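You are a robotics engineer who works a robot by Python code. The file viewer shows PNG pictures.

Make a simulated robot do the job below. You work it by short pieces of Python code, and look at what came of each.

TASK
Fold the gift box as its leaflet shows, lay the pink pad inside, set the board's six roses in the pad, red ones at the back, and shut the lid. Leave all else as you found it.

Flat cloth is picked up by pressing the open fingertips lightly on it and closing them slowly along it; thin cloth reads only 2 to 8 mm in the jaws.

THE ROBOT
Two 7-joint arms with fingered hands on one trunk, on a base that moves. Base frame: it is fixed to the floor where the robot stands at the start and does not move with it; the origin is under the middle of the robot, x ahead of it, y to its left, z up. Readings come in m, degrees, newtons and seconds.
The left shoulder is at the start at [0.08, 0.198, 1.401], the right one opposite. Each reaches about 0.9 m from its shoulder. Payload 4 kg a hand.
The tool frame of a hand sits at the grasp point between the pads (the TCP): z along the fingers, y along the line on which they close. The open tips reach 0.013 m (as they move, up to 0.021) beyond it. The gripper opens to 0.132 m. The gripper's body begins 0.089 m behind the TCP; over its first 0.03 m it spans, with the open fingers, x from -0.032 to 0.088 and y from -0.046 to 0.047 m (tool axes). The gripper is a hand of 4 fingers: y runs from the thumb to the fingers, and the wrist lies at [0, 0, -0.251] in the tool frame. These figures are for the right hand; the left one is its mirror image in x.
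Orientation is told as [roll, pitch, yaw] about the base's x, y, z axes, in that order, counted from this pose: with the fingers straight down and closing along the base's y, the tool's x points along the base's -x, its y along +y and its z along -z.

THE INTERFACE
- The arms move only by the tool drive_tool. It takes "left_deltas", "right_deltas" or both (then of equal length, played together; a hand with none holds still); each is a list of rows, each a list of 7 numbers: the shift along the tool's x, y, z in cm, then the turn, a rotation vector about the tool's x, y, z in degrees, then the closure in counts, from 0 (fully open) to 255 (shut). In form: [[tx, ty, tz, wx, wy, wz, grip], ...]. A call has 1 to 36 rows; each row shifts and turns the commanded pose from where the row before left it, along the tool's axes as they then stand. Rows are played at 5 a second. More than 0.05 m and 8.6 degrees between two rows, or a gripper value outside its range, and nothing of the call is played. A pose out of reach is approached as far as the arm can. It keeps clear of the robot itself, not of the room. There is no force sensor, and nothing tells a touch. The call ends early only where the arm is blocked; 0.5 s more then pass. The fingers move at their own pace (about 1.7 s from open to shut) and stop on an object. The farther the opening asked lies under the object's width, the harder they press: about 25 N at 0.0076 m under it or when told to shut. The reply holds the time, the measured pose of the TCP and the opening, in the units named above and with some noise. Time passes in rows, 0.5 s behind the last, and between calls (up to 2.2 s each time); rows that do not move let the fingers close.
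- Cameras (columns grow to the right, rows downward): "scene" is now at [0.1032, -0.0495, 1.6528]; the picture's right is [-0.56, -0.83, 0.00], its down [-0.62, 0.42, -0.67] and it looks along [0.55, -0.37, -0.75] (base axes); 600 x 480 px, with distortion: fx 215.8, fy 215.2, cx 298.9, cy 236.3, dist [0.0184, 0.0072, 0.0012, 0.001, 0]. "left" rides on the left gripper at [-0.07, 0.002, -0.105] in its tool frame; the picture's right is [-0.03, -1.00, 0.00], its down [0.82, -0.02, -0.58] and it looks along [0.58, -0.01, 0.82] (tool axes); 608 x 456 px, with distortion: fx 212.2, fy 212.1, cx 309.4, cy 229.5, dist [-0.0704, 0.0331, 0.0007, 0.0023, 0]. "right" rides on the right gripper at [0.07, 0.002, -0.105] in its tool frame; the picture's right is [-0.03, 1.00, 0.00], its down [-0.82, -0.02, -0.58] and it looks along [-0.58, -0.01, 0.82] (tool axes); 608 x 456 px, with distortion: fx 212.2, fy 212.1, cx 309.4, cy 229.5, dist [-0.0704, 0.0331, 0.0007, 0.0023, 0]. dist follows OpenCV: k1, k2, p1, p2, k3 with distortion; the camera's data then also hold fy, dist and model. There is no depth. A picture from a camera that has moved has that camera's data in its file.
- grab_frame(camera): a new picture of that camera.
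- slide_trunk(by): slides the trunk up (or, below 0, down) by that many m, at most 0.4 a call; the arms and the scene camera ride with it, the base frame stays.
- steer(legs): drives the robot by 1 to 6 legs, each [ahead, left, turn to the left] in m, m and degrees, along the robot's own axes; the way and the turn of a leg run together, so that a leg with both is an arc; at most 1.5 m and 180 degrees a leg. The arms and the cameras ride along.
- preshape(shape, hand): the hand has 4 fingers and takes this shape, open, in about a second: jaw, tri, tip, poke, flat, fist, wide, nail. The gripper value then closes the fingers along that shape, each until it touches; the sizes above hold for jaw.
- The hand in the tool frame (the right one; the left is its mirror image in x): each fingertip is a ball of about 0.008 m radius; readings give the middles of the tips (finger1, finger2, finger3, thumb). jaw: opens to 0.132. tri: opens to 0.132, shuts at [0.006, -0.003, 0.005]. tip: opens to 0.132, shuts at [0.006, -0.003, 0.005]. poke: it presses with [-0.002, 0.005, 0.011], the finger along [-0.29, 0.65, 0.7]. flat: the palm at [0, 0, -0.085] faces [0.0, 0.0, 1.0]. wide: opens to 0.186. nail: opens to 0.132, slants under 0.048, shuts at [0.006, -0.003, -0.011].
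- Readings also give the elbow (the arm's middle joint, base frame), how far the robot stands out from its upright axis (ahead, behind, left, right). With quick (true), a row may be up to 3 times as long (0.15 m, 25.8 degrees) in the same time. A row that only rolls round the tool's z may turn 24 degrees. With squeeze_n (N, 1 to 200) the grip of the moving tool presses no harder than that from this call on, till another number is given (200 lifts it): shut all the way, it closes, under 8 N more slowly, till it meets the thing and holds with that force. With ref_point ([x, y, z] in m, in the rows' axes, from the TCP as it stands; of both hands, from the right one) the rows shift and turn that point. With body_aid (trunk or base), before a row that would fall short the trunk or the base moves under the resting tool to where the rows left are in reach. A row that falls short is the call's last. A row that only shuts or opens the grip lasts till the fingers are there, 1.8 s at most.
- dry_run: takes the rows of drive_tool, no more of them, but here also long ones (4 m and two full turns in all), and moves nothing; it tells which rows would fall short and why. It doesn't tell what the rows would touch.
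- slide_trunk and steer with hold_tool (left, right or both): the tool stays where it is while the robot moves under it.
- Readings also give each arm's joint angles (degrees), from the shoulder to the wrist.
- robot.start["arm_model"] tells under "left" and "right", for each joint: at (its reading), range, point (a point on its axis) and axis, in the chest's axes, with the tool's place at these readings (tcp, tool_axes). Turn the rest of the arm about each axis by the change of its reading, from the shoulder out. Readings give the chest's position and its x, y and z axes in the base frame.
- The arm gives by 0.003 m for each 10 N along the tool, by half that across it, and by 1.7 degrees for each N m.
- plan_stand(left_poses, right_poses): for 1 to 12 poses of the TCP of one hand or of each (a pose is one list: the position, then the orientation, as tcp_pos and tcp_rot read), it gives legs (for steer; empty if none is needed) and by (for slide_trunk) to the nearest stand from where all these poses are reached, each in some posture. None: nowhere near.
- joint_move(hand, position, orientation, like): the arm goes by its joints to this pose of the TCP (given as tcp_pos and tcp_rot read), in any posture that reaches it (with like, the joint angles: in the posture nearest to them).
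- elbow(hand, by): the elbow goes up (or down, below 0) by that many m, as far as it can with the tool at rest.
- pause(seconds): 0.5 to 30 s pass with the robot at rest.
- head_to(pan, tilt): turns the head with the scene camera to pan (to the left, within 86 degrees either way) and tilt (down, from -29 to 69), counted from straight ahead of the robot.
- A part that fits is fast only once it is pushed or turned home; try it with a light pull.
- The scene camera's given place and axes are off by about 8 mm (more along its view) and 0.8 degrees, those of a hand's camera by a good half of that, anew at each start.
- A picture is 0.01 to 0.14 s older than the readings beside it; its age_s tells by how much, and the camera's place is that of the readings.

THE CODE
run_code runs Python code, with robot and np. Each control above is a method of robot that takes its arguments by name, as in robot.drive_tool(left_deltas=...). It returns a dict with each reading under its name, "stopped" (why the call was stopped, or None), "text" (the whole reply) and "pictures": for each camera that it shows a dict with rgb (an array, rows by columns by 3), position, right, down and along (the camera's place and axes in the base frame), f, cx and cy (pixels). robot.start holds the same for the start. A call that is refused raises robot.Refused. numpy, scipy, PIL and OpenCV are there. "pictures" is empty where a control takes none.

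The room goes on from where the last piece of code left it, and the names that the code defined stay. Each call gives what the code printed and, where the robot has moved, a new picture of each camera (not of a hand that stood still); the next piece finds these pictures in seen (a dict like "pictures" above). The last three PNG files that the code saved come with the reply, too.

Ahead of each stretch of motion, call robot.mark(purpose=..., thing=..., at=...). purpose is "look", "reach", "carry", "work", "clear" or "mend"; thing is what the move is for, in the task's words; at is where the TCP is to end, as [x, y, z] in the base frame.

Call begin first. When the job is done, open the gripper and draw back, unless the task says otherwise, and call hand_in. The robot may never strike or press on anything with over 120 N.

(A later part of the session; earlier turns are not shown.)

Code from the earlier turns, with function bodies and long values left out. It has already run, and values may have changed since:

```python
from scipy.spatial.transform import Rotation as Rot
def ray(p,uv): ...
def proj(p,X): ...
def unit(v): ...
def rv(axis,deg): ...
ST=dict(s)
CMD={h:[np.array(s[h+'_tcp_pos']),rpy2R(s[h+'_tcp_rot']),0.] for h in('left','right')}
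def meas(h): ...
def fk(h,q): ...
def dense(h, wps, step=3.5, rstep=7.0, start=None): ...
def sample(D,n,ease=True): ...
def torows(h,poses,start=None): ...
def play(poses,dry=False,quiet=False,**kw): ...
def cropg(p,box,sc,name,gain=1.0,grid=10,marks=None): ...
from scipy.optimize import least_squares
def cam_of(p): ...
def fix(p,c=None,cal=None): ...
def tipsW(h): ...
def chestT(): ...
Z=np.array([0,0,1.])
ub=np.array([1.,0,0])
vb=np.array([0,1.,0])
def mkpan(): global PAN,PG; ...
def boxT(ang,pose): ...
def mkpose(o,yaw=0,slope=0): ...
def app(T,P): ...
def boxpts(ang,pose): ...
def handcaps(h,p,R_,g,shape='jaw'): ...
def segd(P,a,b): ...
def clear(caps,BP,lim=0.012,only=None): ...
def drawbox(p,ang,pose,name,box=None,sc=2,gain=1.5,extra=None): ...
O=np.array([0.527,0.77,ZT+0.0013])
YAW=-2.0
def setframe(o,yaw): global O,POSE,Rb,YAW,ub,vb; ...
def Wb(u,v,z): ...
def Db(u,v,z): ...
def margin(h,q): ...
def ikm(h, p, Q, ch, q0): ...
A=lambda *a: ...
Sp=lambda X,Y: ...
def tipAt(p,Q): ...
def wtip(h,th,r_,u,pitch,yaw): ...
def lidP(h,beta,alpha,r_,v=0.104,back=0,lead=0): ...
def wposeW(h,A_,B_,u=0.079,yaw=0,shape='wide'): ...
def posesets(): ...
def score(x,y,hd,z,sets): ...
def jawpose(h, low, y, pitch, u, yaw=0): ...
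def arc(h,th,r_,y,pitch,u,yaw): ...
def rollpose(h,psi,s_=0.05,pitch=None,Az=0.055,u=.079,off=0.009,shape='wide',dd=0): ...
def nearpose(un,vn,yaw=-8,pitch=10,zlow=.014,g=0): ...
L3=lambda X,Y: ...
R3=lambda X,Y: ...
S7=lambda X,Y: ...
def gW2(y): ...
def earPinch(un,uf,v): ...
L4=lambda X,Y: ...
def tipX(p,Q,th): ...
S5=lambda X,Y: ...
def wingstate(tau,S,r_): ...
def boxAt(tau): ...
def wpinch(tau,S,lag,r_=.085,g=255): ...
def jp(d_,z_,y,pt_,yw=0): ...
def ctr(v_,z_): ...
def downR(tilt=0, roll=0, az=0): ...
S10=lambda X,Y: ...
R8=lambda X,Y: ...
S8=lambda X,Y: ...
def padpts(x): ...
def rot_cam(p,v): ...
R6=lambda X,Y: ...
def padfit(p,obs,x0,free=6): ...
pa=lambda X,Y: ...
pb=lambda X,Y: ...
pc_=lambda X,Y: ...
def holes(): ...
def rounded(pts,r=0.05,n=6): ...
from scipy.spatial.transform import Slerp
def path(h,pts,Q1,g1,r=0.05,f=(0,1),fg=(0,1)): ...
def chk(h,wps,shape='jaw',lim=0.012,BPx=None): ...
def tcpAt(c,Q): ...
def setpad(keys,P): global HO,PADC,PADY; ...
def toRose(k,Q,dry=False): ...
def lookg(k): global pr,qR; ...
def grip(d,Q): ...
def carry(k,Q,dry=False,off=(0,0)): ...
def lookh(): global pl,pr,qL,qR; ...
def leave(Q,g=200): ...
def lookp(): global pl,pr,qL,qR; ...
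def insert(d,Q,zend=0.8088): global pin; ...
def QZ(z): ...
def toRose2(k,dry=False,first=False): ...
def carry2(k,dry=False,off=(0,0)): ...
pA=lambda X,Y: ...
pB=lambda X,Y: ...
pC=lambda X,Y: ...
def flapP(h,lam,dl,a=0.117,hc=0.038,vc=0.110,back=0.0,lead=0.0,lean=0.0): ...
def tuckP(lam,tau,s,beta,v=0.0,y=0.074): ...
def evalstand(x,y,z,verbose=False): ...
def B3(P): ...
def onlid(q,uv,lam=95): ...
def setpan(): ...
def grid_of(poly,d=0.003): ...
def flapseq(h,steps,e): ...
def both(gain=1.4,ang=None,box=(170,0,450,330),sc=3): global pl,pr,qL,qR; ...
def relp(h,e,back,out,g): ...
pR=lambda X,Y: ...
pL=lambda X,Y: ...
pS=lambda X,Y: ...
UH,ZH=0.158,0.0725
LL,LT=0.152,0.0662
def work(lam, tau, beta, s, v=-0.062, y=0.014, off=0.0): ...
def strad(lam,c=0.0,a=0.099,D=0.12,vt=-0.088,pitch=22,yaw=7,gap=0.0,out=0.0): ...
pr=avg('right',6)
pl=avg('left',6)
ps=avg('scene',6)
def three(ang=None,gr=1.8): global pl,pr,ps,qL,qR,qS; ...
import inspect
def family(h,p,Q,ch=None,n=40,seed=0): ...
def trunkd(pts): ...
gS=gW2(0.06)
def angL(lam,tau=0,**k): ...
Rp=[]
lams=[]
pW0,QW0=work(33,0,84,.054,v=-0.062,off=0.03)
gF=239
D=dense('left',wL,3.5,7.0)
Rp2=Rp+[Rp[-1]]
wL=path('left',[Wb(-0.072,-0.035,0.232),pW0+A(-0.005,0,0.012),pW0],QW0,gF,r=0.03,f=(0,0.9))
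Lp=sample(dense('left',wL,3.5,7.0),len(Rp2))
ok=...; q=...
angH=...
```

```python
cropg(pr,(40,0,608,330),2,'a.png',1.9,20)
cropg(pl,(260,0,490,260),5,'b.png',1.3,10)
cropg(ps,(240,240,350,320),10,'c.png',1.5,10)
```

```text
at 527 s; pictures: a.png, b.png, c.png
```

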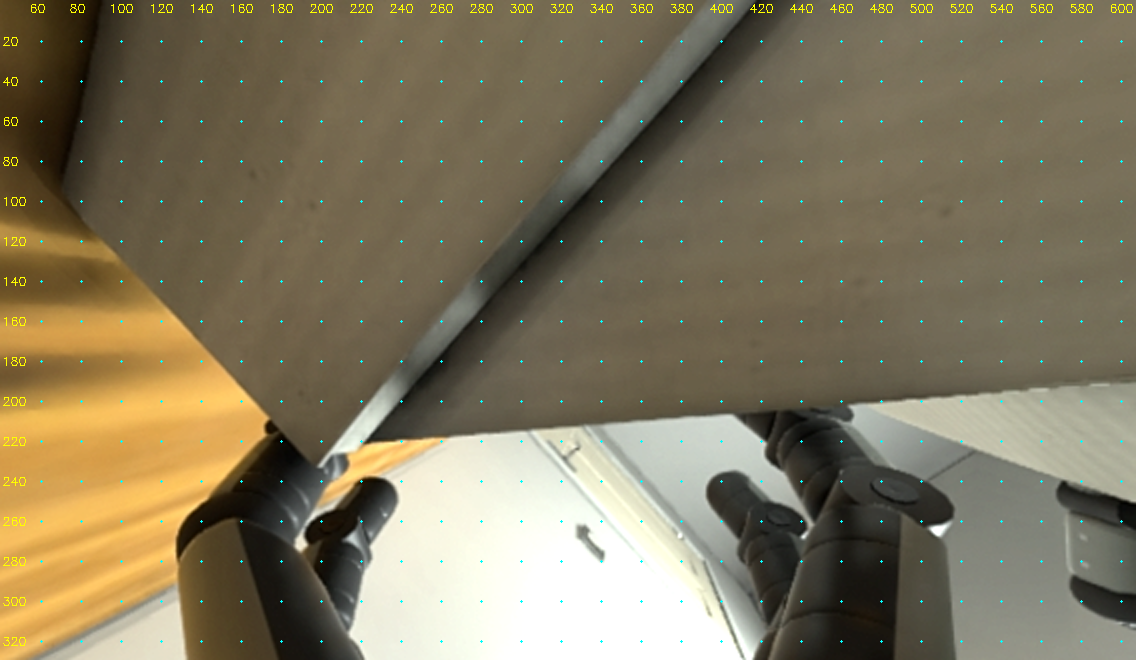

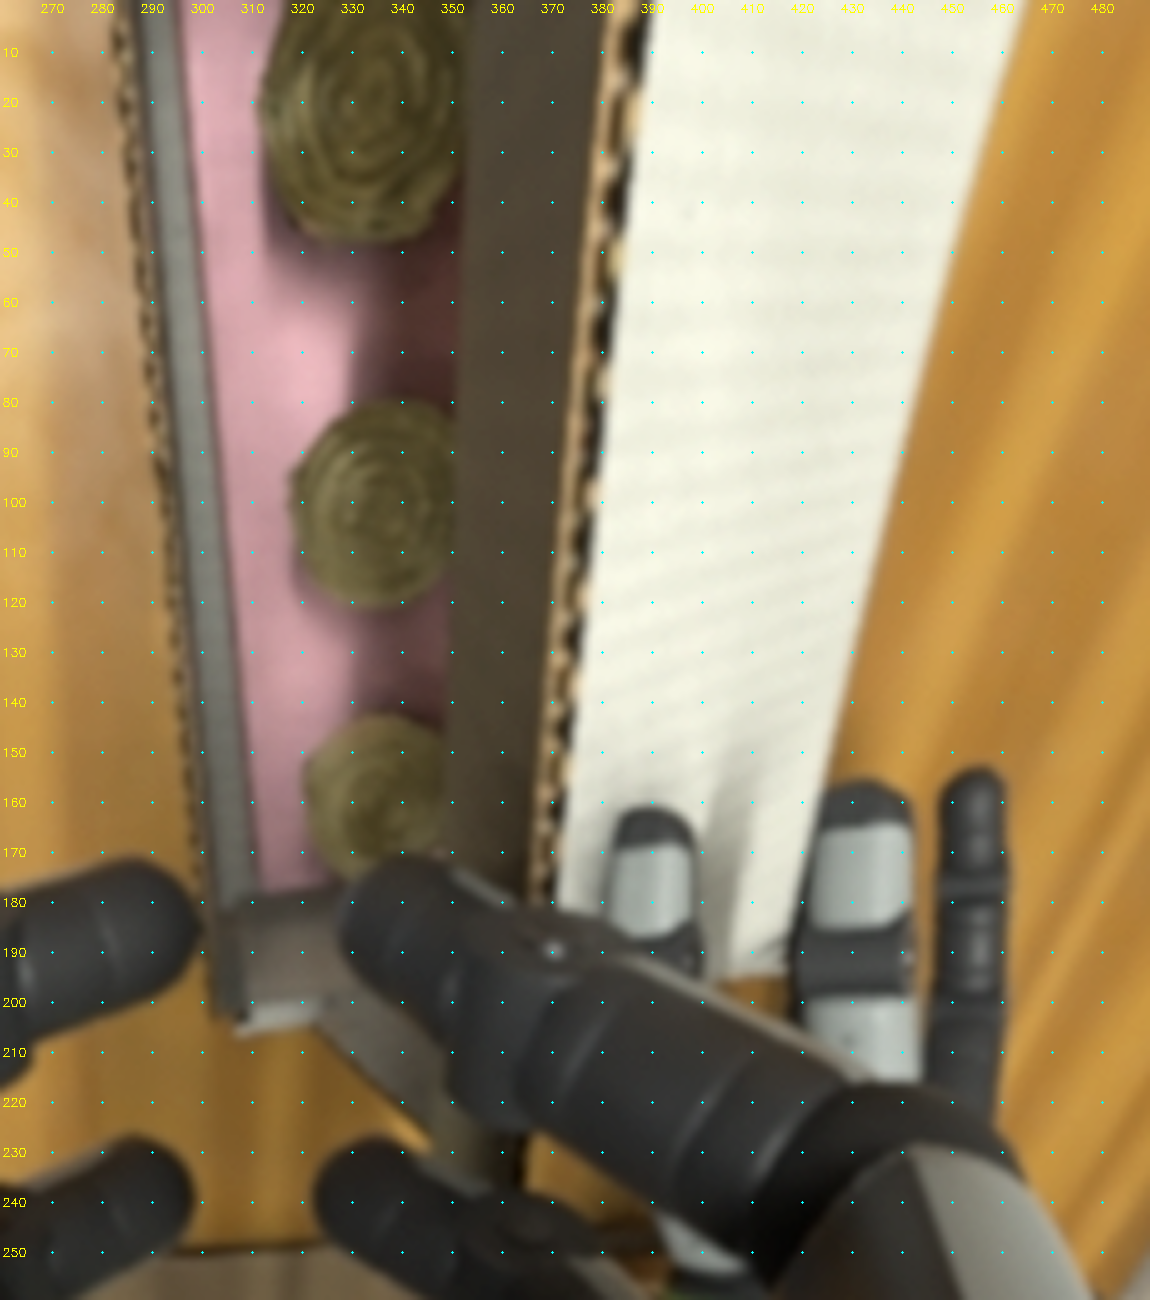

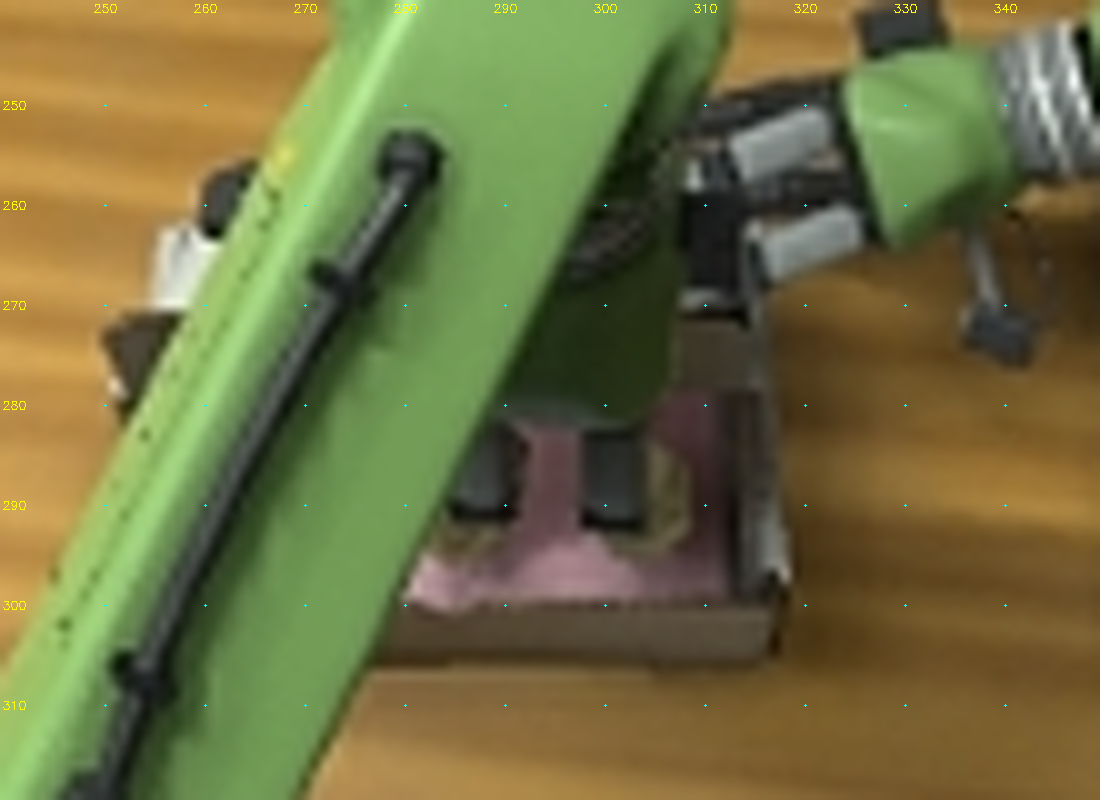

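```python
def fitlines(obs,ang0,free,pose0,posefree='xyY',prior=None):
    # obs: (pic,panel,(a,b) or (a,), [pixels])
    idx={'x':0,'y':1,'z':2,'Y':3,'S':4,'R':5}; pi=[idx[c] for c in posefree]; pics={id(o[0]):fix(o[0]) for o in obs}
    def un(x):
        P=np.array(pose0,float); P[pi]=x[:len(pi)]; a=dict(ang0); a.update(dict(zip(free,x[len(pi):])))
        T=mkpose(P[:3],P[3],P[4]); T[:3,:3]=T[:3,:3]@rv([1,0,0],P[5]); return P,a,T
    def f(x,det=False):
        P,a,T=un(x); TT=boxT(a,T); res=[]
        for p,k,pts,pix in obs:
            q=pics[id(p)]; W_=[app(TT[k],[u[0],u[1],u[2] if len(u)>2 else 0.0]) for u in pts]; W_=[np.ravel(w) for w in W_]; w=0.6 if cam_of(p)=='scene' else 1
            if len(pts)==1: res.append((proj(q,W_[0])[0]-pix[0])*w)
            else:
                n=unit(np.cross(W_[0]-q['position'],W_[1]-q['position'])); res.append(ray(q,np.array(pix,float))@n*212*w)
        if det: return [r_.round(1).tolist() for r_ in res]
        if prior: res.append(np.array([(a[k]-m)/s for k,(m,s) in prior.items()]))
        return np.concatenate(res)
    x0=np.r_[np.array(pose0,float)[pi],[ang0.get(k,0) for k in free]]
    o=least_squares(f,x0,loss='soft_l1',x_scale=np.r_[[.01 if i<3 else 5 for i in pi],[5]*len(free)]); P,a,T=un(o.x)
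    print('pose',P.round(4),{k:round(float(a[k]),1) for k in free},'lam',round(180-a['B']-a['L'],1),'\nres',f(o.x,True)); return P,a,T
eFtop=((-0.072,-0.119),(-0.072,0.119)); eT=((0.449,-0.08),(0.449,0.08)); eC=((0.3825,-0.1),(0.3825,0.1)); eH=((0.2305,-0.1),(0.2305,0.1)); eLr=((0.2305,-0.1085),(0.3825,-0.1085))
eSt=((0,-0.195),(0.158,-0.195)); eSb=((0,-0.122),(0.158,-0.122))
obs=[(pr,'Sr',((0.158,-0.122),),[(71,95)]),(pr,'Sr',((0.158,-0.195),),[(200,233)]),(pr,'Sr',eSt,[(388,0),(279,133)]),(pr,'Sr',eSb,[(89,0)]),
     (pr,'L',eLr,[(228,220),(400,206),(600,190)]),(pr,'T',eT,[(472,200),(600,248)]),
     (pl,'F',eFtop,[(284,5),(291,80),(298,160)]),(pl,'T',eT,[(386,5),(375,100),(368,175)]),(pl,'L',eC,[(353.5,5),(351,100),(349,165)]),(pl,'L',eH,[(464,3),(438,100),(425,160)]),
     (pl,'Sr',((0.0,-0.195),),[(306,206)]),(ps,'F',((-0.072,-0.119),),[(317,299)])]
P_,a_,T_=fitlines(obs,dict(angH,T=-45),['L','T','B','F'],[*O,YAW,0,0],'xyY',prior={'B':(91,2),'F':(88.5,1.5)})
P2,a2,T2=fitlines(obs,dict(angH,T=-45),['L','T','B','F'],[*O,YAW,0,0],'xyYzSR',prior={'B':(91,2),'F':(88.5,1.5)})
drawbox(pr,a_,T_,'a.png',None,2,1.8); drawbox(pl,a_,T_,'b.png',(200,0,490,280),4,1.3); drawbox(ps,a_,T_,'c.png',(240,240,350,320),10,1.4)
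```

```text
pose [0.672  0.6078 0.7611 4.6269 0.     0.    ] {'L': 54.7, 'T': -45.7, 'B': 89.4, 'F': 88.4} lam 35.9 
res [[0.6, 0.2], [-3.5, -6.2], [-4.2, -5.5], [0.1], [2.3, 2.0, 1.0], [-1.4, -2.1], [1.0, 0.1, -1.9], [1.3, -0.8, -2.3], [-1.9, -2.1, -2.8], [0.7, -0.0, 0.2], [0.9, 0.4], [0.6, -0.2]]
pose [ 0.6719  0.6075  0.7642  3.7063 -0.717   0.6075] {'L': 52.7, 'T': -46.8, 'B': 90.9, 'F': 88.7} lam 36.4 
res [[-0.4, 1.0], [-0.1, -1.3], [0.4, -0.0], [0.2], [0.1, 0.1, 0.1], [0.0, -2.7], [0.4, 0.2, -0.7], [0.6, -0.4, -0.7], [-0.7, 0.1, 0.2], [-0.4, -0.2, 0.9], [-1.1, 2.0], [0.8, 0.1]]
at 527 s; pictures: a.png, b.png, c.png
```

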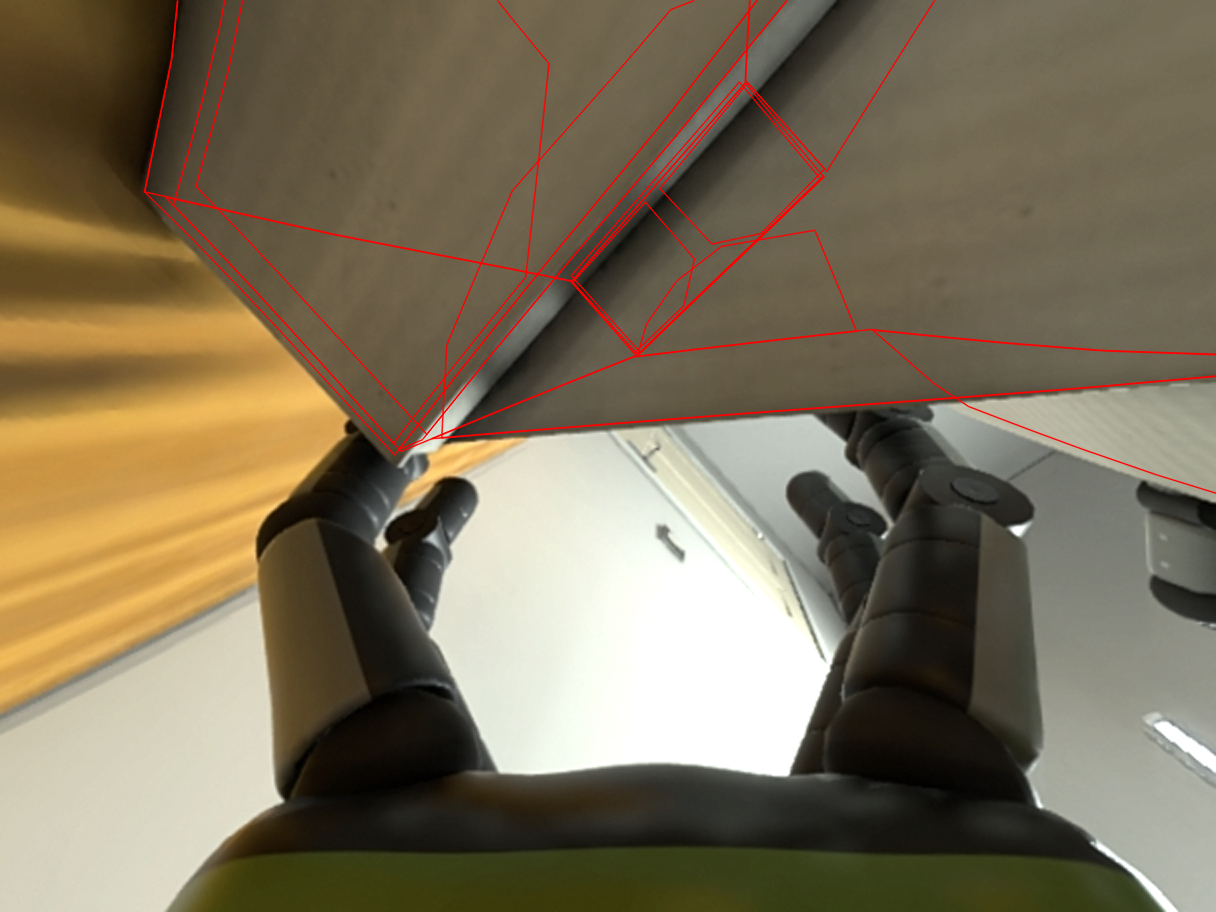

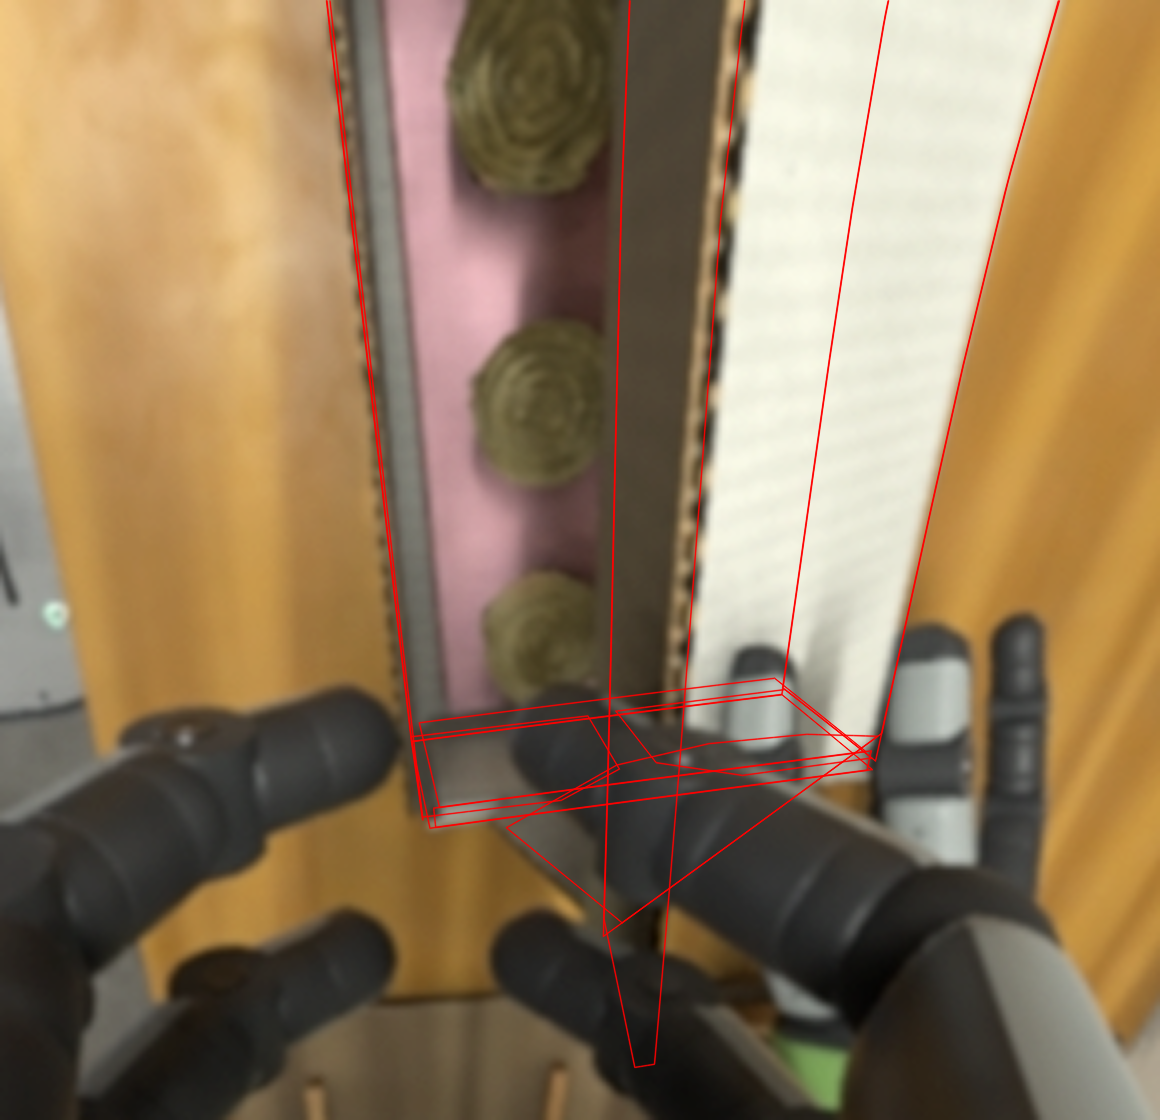

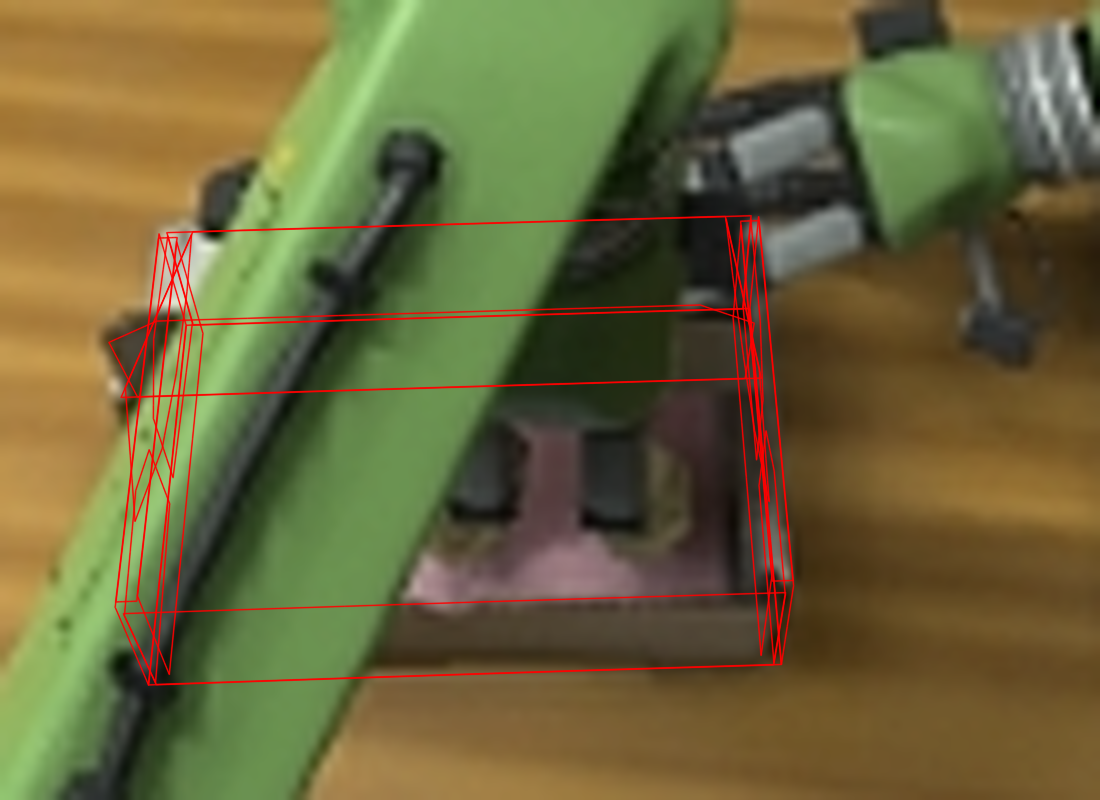

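```python
setframe(A(0.672,0.6076,0.7611),4.2); angH.update(B=90,L=54,T=-46,F=88.5); UH=0.158
def angL(lam,tau=0,**k): return dict(angH,L=180-angH['B']-lam,T=tau,**k)
print('R tips',B3(tipsW('right'))); print('L tips',B3(tipsW('left')))
for h in('right','left'):
    p,Q=meas(h); print(h,B3(p),'axes in box',(POSE[:3,:3].T@Q).round(2).T.tolist()); 
    caps=handcaps(h,p,Q,CMD[h][2],'wide'); BP=boxpts(angH,POSE)
    for c in caps:
        cc=clear([c],BP,0.008,only=['B','L','T','Sr','Rr','Dr'])
        if cc: print('   ',cc)
print(ST['right_fingertips'],ST['left_fingertips'])
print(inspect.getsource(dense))
# left arm reach for a pinch that turns about the crease
def pinchP(lam,tau,s=0.05,v=-0.06,lead=0.0):
    l=np.radians(lam); C=Wb(UH,v,ZH)+LL*(-np.cos(l)*ub+np.sin(l)*Z); t=np.radians(lam-tau); d=-np.cos(t)*ub+np.sin(t)*Z
    b=t-np.radians(lead); z=np.cos(b)*ub-np.sin(b)*Z; x=-vb; Q=np.column_stack([x,np.cross(z,x),z]); return C+s*d-0.005*z,Q
q=np.array(ST['left_joint angles'])
for tau in(-24,-10,5,20,35,50,65,80):
    p,Q=pinchP(36,tau); q,e=ikm('left',p,Q,chestT(),q); pts=fk('left',q)[2]
    print(tau,p.round(3),q.round(0),margin('left',q).min().round(),round(e,1),'trunk',trunkd(pts).round(3),'wrist',pts[6].round(3),clear(handcaps('left',p,Q,255,'wide'),boxpts(angL(36,tau),POSE),0.02,only=['F','Sr','Dr']))
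```

```text
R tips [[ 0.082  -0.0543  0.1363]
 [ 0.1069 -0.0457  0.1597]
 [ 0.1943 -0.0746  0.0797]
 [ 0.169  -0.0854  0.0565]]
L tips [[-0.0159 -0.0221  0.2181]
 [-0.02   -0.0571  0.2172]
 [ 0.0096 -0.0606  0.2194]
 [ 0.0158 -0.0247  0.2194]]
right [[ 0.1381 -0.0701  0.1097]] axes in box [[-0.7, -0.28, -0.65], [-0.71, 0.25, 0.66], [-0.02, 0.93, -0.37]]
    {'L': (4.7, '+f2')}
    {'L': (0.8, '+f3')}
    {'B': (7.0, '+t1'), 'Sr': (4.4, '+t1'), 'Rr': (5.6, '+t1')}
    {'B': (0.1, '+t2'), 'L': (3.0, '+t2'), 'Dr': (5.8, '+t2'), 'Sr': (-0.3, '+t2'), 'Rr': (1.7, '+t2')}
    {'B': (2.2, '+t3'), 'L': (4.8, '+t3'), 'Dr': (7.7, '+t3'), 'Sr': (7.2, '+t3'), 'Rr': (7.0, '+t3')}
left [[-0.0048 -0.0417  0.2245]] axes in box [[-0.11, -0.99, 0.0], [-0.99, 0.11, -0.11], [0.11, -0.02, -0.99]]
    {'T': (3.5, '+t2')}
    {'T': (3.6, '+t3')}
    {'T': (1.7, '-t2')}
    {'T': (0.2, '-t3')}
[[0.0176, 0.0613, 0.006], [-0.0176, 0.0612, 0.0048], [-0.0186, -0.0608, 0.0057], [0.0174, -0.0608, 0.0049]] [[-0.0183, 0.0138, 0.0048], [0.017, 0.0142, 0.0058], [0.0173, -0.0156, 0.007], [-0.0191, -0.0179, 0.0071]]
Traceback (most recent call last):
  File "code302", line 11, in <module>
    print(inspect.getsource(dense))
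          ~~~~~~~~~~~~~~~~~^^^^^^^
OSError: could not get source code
at 527 s; pictures: none, as the robot has not moved
```

```python
def pinchP(lam,tau,s=0.05,v=-0.06,lead=0.0):
    l=np.radians(lam); C=Wb(UH,v,ZH)+LL*(-np.cos(l)*ub+np.sin(l)*Z); t=np.radians(lam-tau); d=-np.cos(t)*ub+np.sin(t)*Z
    b=t-np.radians(lead); z=np.cos(b)*ub-np.sin(b)*Z; x=-vb; Q=np.column_stack([x,np.cross(z,x),z]); return C+s*d-0.005*z,Q
for v in(-0.06,-0.03):
  q=np.array(ST['left_joint angles'])
  for tau in(-24,-10,5,20,35,50,65,80):
    p,Q=pinchP(36,tau,v=v); q,e=ikm('left',p,Q,chestT(),q); pts=fk('left',q)[2]
    print(tau,p.round(3),q.round(0),margin('left',q).min().round(),round(e,1),'trunk',trunkd(pts).round(3),'wrist',pts[6].round(3),clear(handcaps('left',p,Q,255,'wide'),boxpts(angL(36,tau),POSE),0.02))
```

```text
-24 [0.684 0.548 0.971] [ -41.  -35.   70.   84.   20. -118. -104.] 25.0 0.0 trunk 0.078 wrist [ 0.351 -0.006 -0.198] {'T': (-1.2, '-f3')}
-10 [0.673 0.548 0.963] [ -49.  -41.   60.   95.   -2. -101. -103.] 25.0 0.0 trunk 0.066 wrist [ 0.305 -0.007 -0.233] {'T': (-1.2, '+t3')}
5 [0.664 0.547 0.951] [-58. -41.  46. 100. -25. -88. -94.] 25.0 0.0 trunk 0.051 wrist [ 0.266 -0.008 -0.281] {'T': (-1.2, '-f3')}
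20 [0.659 0.546 0.938] [-65. -40.  39.  93. -49. -81. -76.] 26.0 0.0 trunk 0.037 wrist [ 0.242 -0.009 -0.338] {'T': (-1.2, '+f3')}
35 [0.656 0.546 0.924] [-68. -36.  34.  81. -69. -83. -55.] 30.0 0.0 trunk 0.032 wrist [ 0.233 -0.009 -0.399] {'T': (-1.2, '-f3')}
50 [0.658 0.546 0.91 ] [-66. -26.  27.  64. -86. -91. -33.] 40.0 0.0 trunk 0.036 wrist [ 0.24  -0.009 -0.46 ] {'T': (-1.2, '+t3')}
65 [0.663 0.547 0.896] [ -59.   -8.   14.   44.  -95. -108.   -8.] 40.0 0.0 trunk 0.049 wrist [ 0.263 -0.008 -0.518] {'F': (16.7, '+f1'), 'T': (-1.2, '+t3')}
80 [0.672 0.547 0.885] [ -52.   23.  -12.   19.  -87. -141.   29.] 14.0 14.7 trunk 0.063 wrist [ 0.29   0.    -0.549] {'F': (-7.7, '+f1'), 'T': (-1.2, '+f3'), 'bench': (-9.0, 'body')}
-24 [0.682 0.578 0.971] [ -37.  -39.   70.   89.   21. -116. -108.] 25.0 0.0 trunk 0.082 wrist [ 0.35   0.024 -0.198] {'T': (-1.2, '-f3')}
-10 [0.671 0.577 0.963] [ -45.  -41.   53.  104.    0. -100. -108.] 25.0 0.0 trunk 0.073 wrist [ 0.304  0.023 -0.233] {'T': (-1.2, '+t3')}
5 [0.662 0.577 0.951] [-55. -41.  38. 110. -24. -85. -98.] 25.0 0.0 trunk 0.058 wrist [ 0.266  0.022 -0.281] {'T': (-1.2, '+t3')}
20 [0.656 0.576 0.938] [-62. -40.  29. 104. -49. -78. -79.] 26.0 0.0 trunk 0.044 wrist [ 0.241  0.021 -0.338] {'T': (-1.2, '+f3')}
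35 [0.654 0.576 0.924] [-65. -35.  22.  92. -71. -79. -57.] 31.0 0.0 trunk 0.038 wrist [ 0.232  0.021 -0.399] {'T': (-1.2, '+f3')}
50 [0.656 0.576 0.91 ] [-63. -25.  15.  77. -89. -87. -35.] 41.0 0.0 trunk 0.043 wrist [ 0.239  0.021 -0.46 ] {'T': (-1.2, '+f3')}
65 [0.661 0.577 0.896] [ -56.   -7.    0.   59. -100. -103.  -10.] 26.0 0.0 trunk 0.056 wrist [ 0.262  0.022 -0.518] {'F': (16.7, '+f1'), 'T': (-1.2, '+t3')}
80 [0.67  0.577 0.885] [ -47.   21.  -12.   19.  -88. -143.   34.] 14.0 9.6 trunk 0.07 wrist [ 0.292  0.027 -0.555] {'F': (-7.7, '+f1'), 'T': (-1.2, '-f3'), 'bench': (-9.0, 'body')}
at 527 s; pictures: none, as the robot has not moved
```

```python
def pinchP(lam,tau,s=0.05,v=-0.05,lead=0.0,phi=25.):
    l=np.radians(lam); C=Wb(UH,v,ZH)+LL*(-np.cos(l)*ub+np.sin(l)*Z); t=np.radians(lam-tau); d=-np.cos(t)*ub+np.sin(t)*Z
    b=t-np.radians(lead); z0=np.cos(b)*ub-np.sin(b)*Z; y=np.cross(z0,-vb); f=np.radians(phi); z=np.cos(f)*z0-np.sin(f)*vb
    Q=np.column_stack([np.cross(y,z),y,z]); return C+s*d-0.005*z,Q
q=np.array(ST['left_joint angles'])
for tau,lead in((-24,0),(-10,12),(5,15),(20,10),(35,3),(50,-5),(68,-12)):
    p,Q=pinchP(36,tau,lead=lead); q,e=ikm('left',p,Q,chestT(),q); pts=fk('left',q)[2]
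    print(tau,p.round(3),q.round(0),margin('left',q).min().round(),round(e,1),'trunk',trunkd(pts).round(3),'wrist',pts[6].round(3),clear(handcaps('left',p,Q,255,'wide'),boxpts(angL(36,tau),POSE),0.02))
pP,QP=pinchP(36,-22,s=0.093)
p0,Q0,g0=CMD['left']; pm,_=meas('left')
sl=Slerp([0,1],Rot.from_matrix([Q0,QP])); gP=214
Lp=[(pm+Db(-1,0,0.2)*0.005,Q0,g0),(pm+Db(-1,0,0.25)*0.012,sl(.05).as_matrix(),g0),(pm-0.018*ub+0.008*Z,sl(.15).as_matrix(),g0),(pm-0.019*ub+0.017*Z,sl(.32).as_matrix(),g0),
    (pm-0.017*ub+0.021*Z,sl(.5).as_matrix(),232),(0.5*(pm-0.017*ub+0.021*Z+pP)+0.002*Z,sl(.7).as_matrix(),222),(pP+0.002*Z,sl(.88).as_matrix(),gP),(pP,QP,gP)]
print(np.array(torows('left',Lp)).round(1)); q=np.array(ST['left_joint angles'])
for p,Q,g in Lp:
    q,e=ikm('left',p,Q,chestT(),q)
    print(B3(p),margin('left',q).min().round(),[clear(handcaps('left',p,Q,g,'wide'),boxpts(angL(36,t),POSE),0.03,only=['T']).get('T') for t in(-40,-25,-10)])
```

```text
-24 [0.683 0.56  0.97 ] [ -19.  -41.   59.  101.   44. -100. -132.] 25.0 0.0 trunk 0.093 wrist [ 0.357  0.083 -0.213] {'T': (-1.3, '-f3')}
-10 [0.672 0.56  0.961] [ -29.  -41.   27.  122.   13.  -57. -147.] 25.0 0.0 trunk 0.089 wrist [ 0.292  0.082 -0.273] {'T': (-3.0, '+t3')}
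5 [0.663 0.559 0.95 ] [ -37.  -41.   14.  120.  -29.  -25. -130.] 25.0 0.0 trunk 0.082 wrist [ 0.261  0.081 -0.331] {'T': (-3.5, '+t3')}
20 [0.658 0.559 0.937] [-40. -38.   8. 114. -88. -19. -78.] 28.0 0.0 trunk 0.079 wrist [ 0.251  0.08  -0.372] {'T': (-2.7, '-f3')}
35 [0.656 0.558 0.924] [ -41.  -35.    5.  106. -124.  -27.  -41.] 31.0 0.0 trunk 0.078 wrist [ 0.248  0.08  -0.408] {'T': (-1.7, '-f3')}
50 [0.658 0.559 0.91 ] [ -40.  -28.   -1.   99. -140.  -38.  -23.] 24.0 0.0 trunk 0.079 wrist [ 0.251  0.08  -0.442] {'T': (-2.0, '-t3')}
68 [0.664 0.559 0.895] [ -35.  -34.   27.   63. -150.  -62.   -3.] 14.0 0.0 trunk 0.083 wrist [ 0.266  0.081 -0.488] {'F': (15.6, '-f1'), 'T': (-3.0, '+f3')}
[[  0.2   0.3  -0.5   0.    0.    0.  239. ]
 [  0.1   0.6  -0.3   1.3   1.1   0.  239. ]
 [  0.1   0.6  -0.6   2.7   2.3   0.  239. ]
 [  0.1  -0.1  -0.9   4.5   3.8   0.  239. ]
 [  0.   -0.3  -0.3   4.8   4.1   0.  232. ]
 [  0.3  -0.3   0.    5.3   4.5   0.  222. ]
 [  0.2  -0.2   0.2   4.8   4.1   0.  214. ]
 [ -0.1   0.1   0.2   3.2   2.7   0.  214. ]]
[[-0.0097 -0.0417  0.2255]] 11.0 [(-0.2, '-t3'), (-6.3, '+t3'), (5.1, '-f3')]
[[-0.0164 -0.0417  0.2274]] 12.0 [(6.7, '-t3'), (-3.4, '-t3'), (8.1, '+t3')]
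[[-0.0228 -0.0417  0.2325]] 14.0 [(15.0, '-t3'), (4.4, '-t3'), (11.5, '-t3')]
[[-0.0238 -0.0417  0.2415]] 19.0 [(19.8, '-t3'), (12.2, '-t3'), (20.3, '-t3')]
[[-0.0218 -0.0417  0.2455]] 25.0 [(18.8, '-t3'), (15.6, '-t3'), (23.3, '-f3')]
[[-0.0192 -0.0448  0.247 ]] 26.0 [(17.6, '-t3'), (18.9, '-t3'), (21.8, '-f3')]
[[-0.0167 -0.0479  0.2466]] 25.0 [(16.8, '-t3'), (21.2, '-t3'), (18.4, '-f3')]
[[-0.0167 -0.0479  0.2446]] 25.0 [(15.4, '-t3'), (19.7, '-t3'), (15.3, '-f3')]
at 527 s; pictures: none, as the robot has not moved
```

```python
robot.mark(purpose='mend',thing="lid's tuck flap",at=[float(x) for x in pP])
r=play({'left':Lp})
print(B3(tipsW('left')))
angH=angL(36,-22); three()
```

```text
left [0.6571 0.5577 1.0065] [-34.6  20.9  80.5] open 0.0299 err mm [-1.8 -0.9  0.8] deg 0.2 q [-22.5, -45.9, 60.6, 109.8, 43.4, -104.0, -127.4]
right [0.8156 0.5491 0.872 ] [ 60.7 -40.9  25.8] open 0.1075 err mm [ 2.4 -0.8  2.1] deg 0.5 q [5.0, 26.9, 25.1, 18.6, 102.1, -109.6, -120.5]
t 530.2 base [0.2392, 0.5347, 2.3] chest [0.2431, 0.5314, 1.3264]
[[-0.0318 -0.0344  0.2229]
 [-0.0388 -0.0676  0.2348]
 [-0.001  -0.0671  0.2606]
 [ 0.0069 -0.0354  0.2473]]
at 530 s; pictures: scene, left, a.png, b.png, c.png
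```

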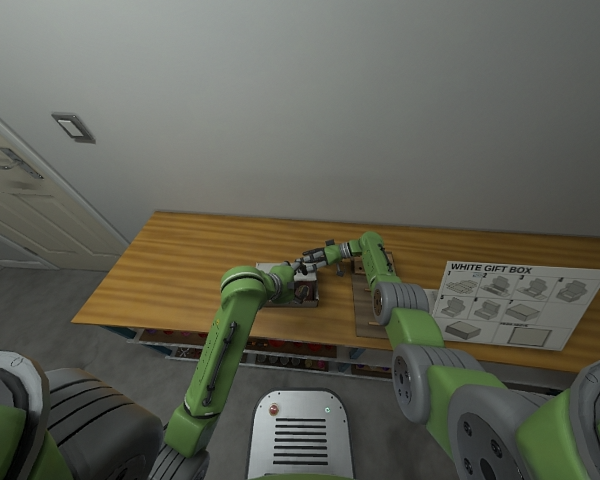

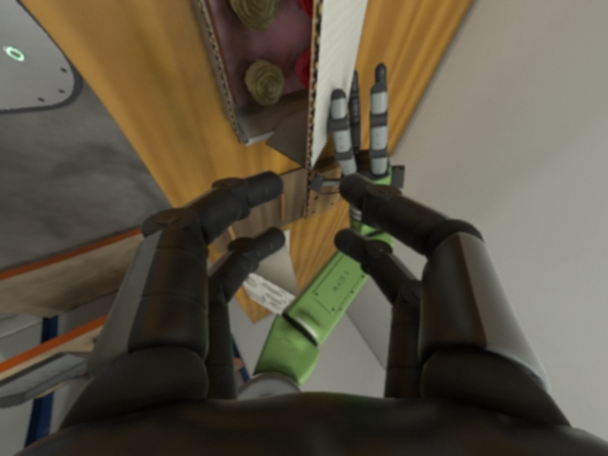

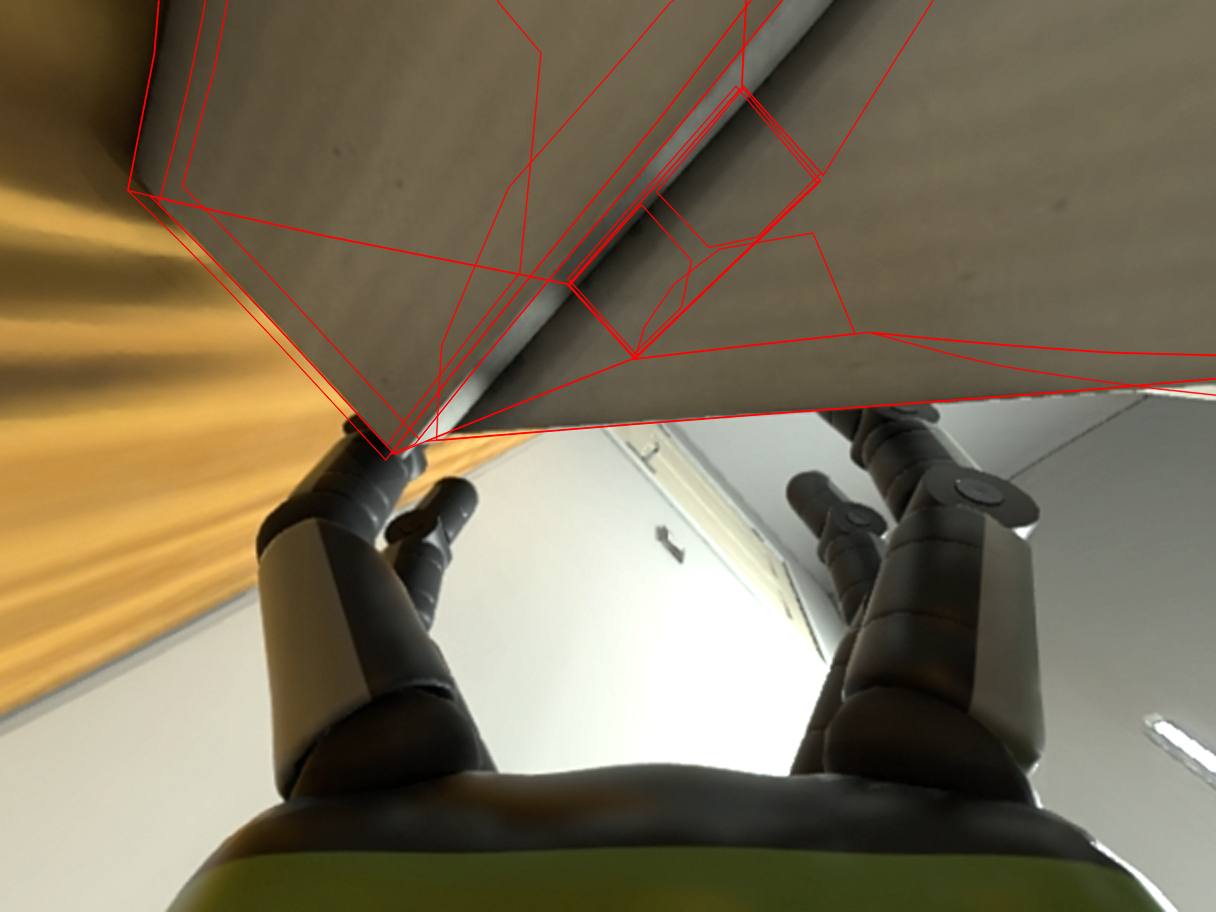

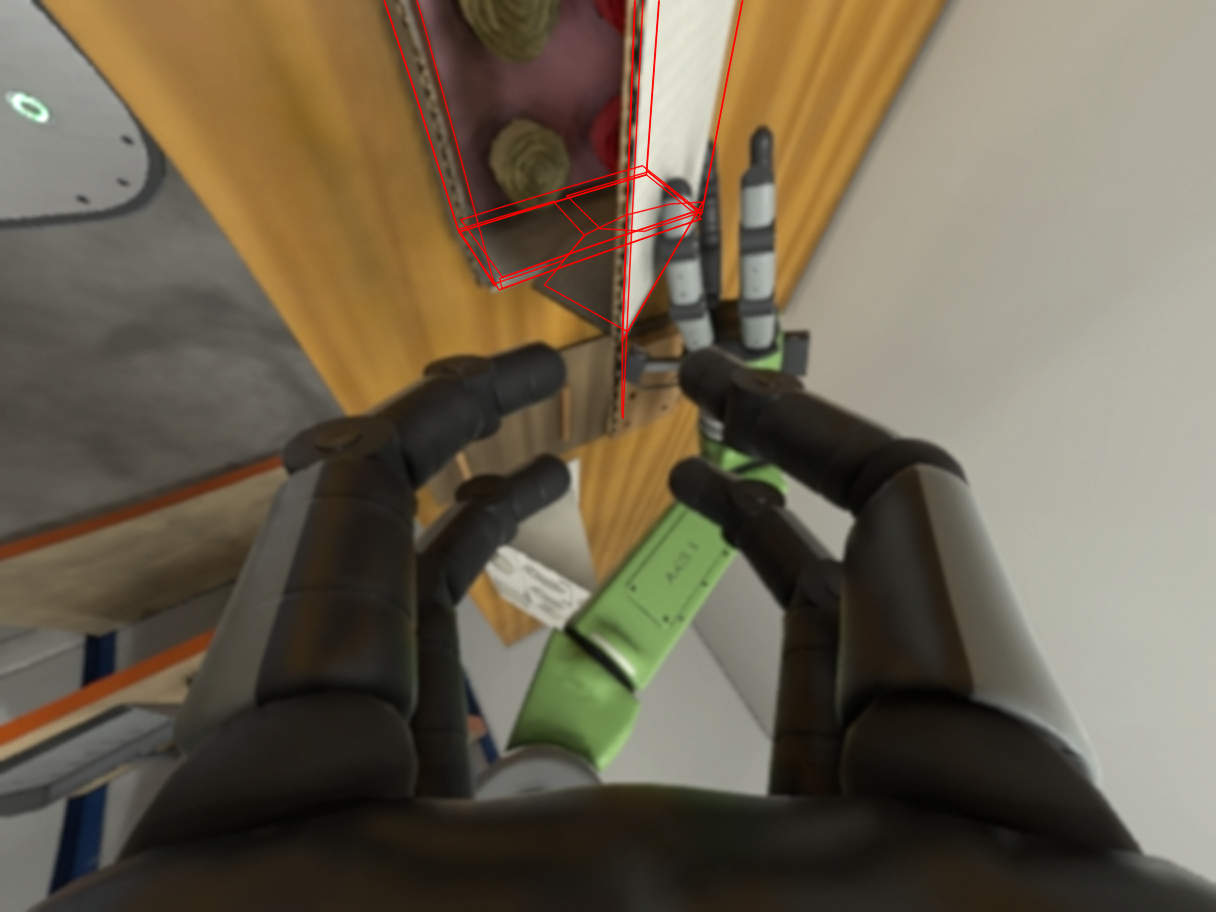

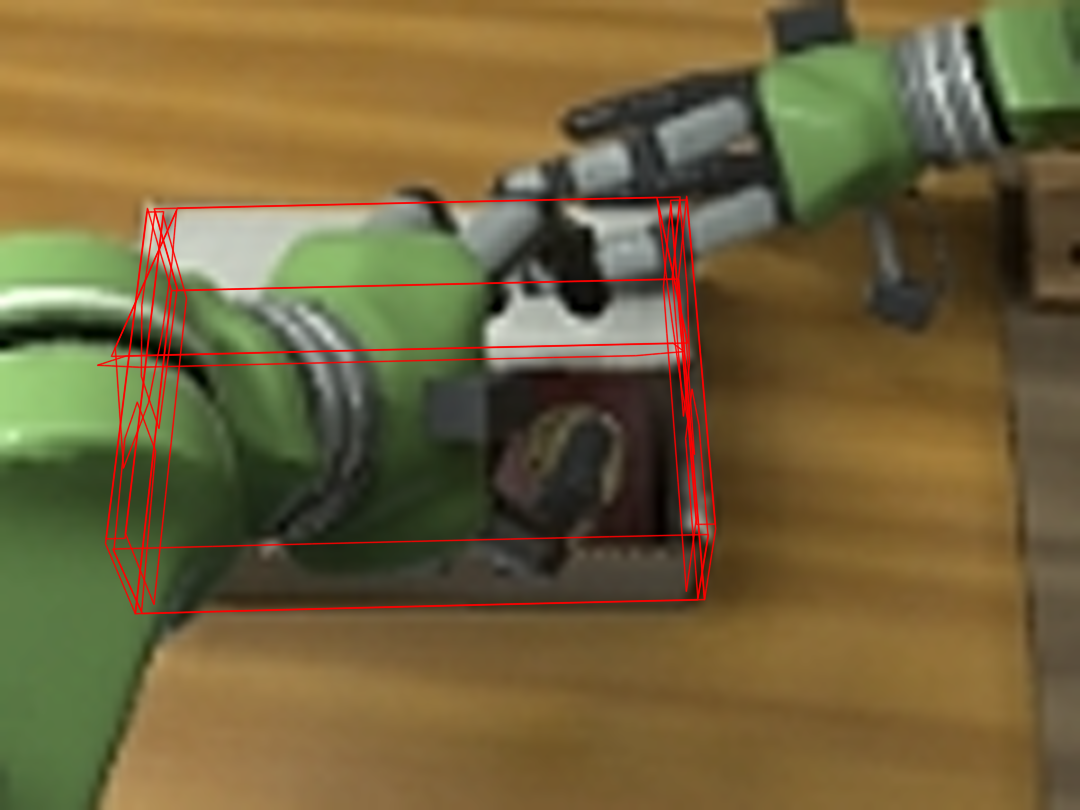

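```python
cropg(pr,(40,0,608,260),2,'a.png',1.9,20)
cropg(pl,(180,0,400,230),5,'b.png',1.5,10)
```

```text
at 530 s; pictures: a.png, b.png
```

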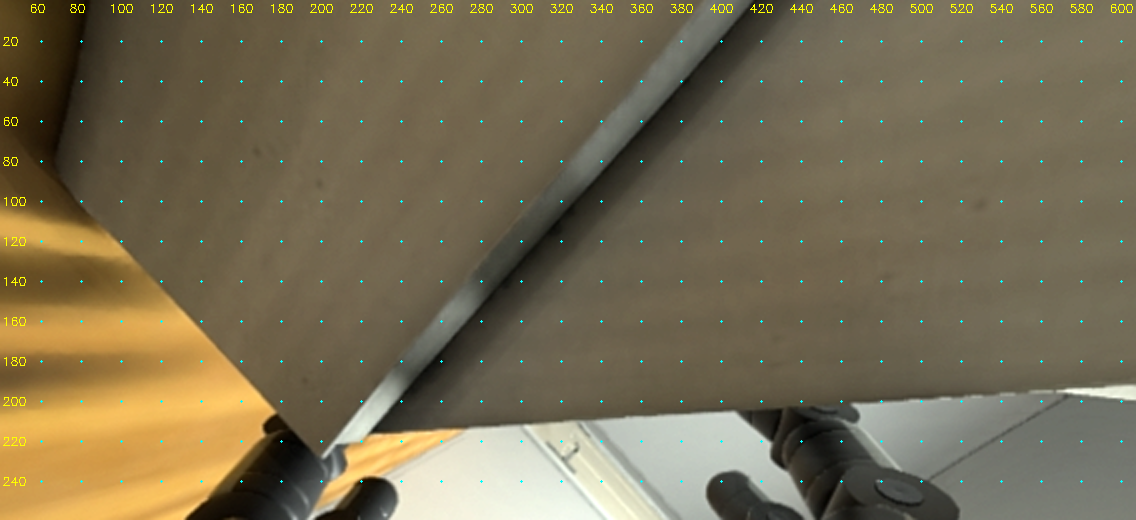

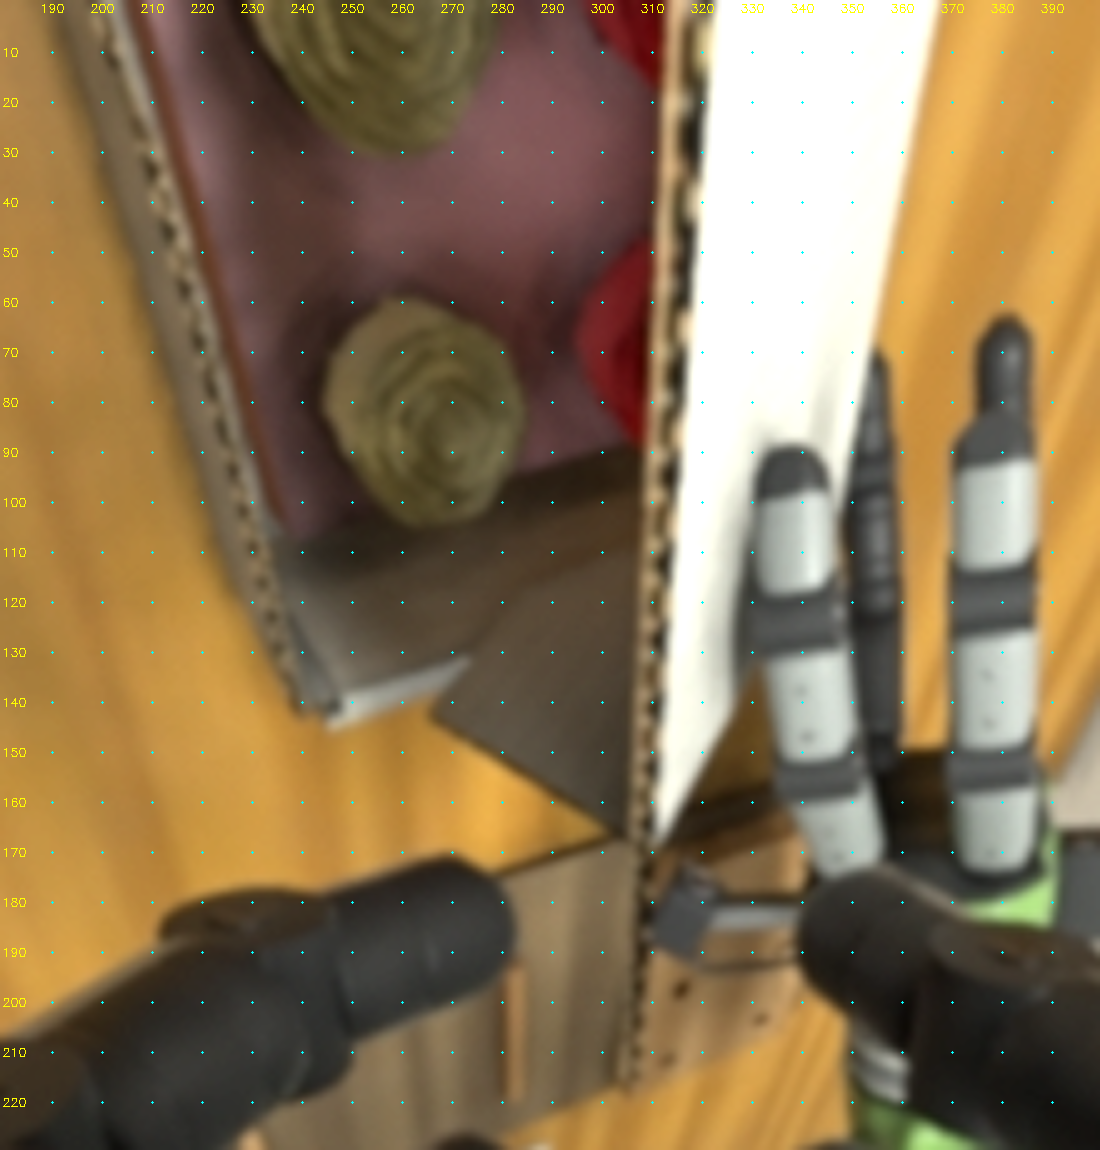

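```python
eFb=((0,-0.119),(0,0.119))
obs=[(pr,'Sr',((0.158,-0.122,-0.0013),),[(66,84)]),(pr,'Sr',((0.158,-0.1963,-0.0013),),[(200,229)]),(pr,'Sr',((0,-0.1963,-0.0013),(0.158,-0.1963,-0.0013)),[(386,0),(279,132)]),
     (pr,'L',eLr,[(228,216),(400,205),(600,192)]),(pr,'T',((0.449,-0.08,-0.0013),(0.449,0.08,-0.0013)),[(572,196),(605,199.5)]),
     (pl,'F',eFtop,[(201,5),(217,60),(232,115)]),(pl,'F',eFb,[(193,5),(211,70),(225,115)]),(pl,'T',eT,[(318.5,5),(311.5,100),(307,190)]),(pl,'L',eH,[(366,3),(357,58)]),
     (pl,'Sr',((0.0,-0.1963,-0.0013),),[(246,146)]),(pl,'Dr',((0.3525,-0.1715),),[(266,142.5)])]
P_,a_,T_=fitlines(obs,dict(angH),['L','T','B','F'],[*O,YAW,0,0],'xyY',prior={'B':(91,2),'F':(88,2)})
P2,a2,T2=fitlines(obs,dict(angH),['L','T','B','F'],[*O,YAW,0,0],'xyYz',prior={'B':(91,2),'F':(88,2)})
for P,a,T in((P_,a_,T_),(P2,a2,T2)):
    TT=boxT(a,T); print('H',B3(app(TT['L'],[0.2305,-0.05,0])),'C',B3(app(TT['L'],[0.3825,-0.05,0])),'E',B3(app(TT['T'],[0.449,-0.05,0])),'Ftop',B3(app(TT['F'],[-0.072,-0.05,0])))
drawbox(pr,a_,T_,'a.png',None,2,1.8); drawbox(pl,a_,T_,'b.png',(180,0,400,230),5,1.3)
```

```text
pose [0.6691 0.6111 0.7611 3.3497 0.     0.    ] {'L': 52.8, 'T': -17.3, 'B': 89.6, 'F': 85.8} lam 37.6 
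res [[-0.2, 0.6], [-0.6, -4.0], [-0.0, -2.5], [2.2, 1.0, -0.5], [-1.6, -1.5], [0.0, -0.0, -0.4], [1.7, -0.2, -0.2], [0.7, -1.1, -1.5], [-1.4, -0.2], [-0.5, -1.7], [4.0, -0.4]]
pose [0.6689 0.6103 0.7624 3.2414 0.     0.    ] {'L': 52.9, 'T': -18.4, 'B': 89.9, 'F': 85.9} lam 37.2 
res [[-1.2, 1.1], [0.3, -1.5], [2.4, 0.0], [0.8, 0.6, -0.0], [-1.5, -1.4], [-0.0, -0.0, -0.3], [1.7, -0.1, -0.0], [0.6, -1.1, -1.3], [-1.6, -0.4], [-0.4, -0.4], [3.5, 0.7]]
H [[ 0.1551 -0.0486  0.0725]] C [[ 0.0348 -0.0468  0.1653]] E [[-0.0035 -0.0463  0.2197]] Ftop [[-0.0086 -0.0462  0.0718]]
H [[ 0.1544 -0.0497  0.0738]] C [[ 0.0334 -0.0477  0.1658]] E [[-0.0042 -0.0471  0.2206]] Ftop [[-0.0089 -0.047   0.0731]]
at 530 s; pictures: a.png, b.png
```

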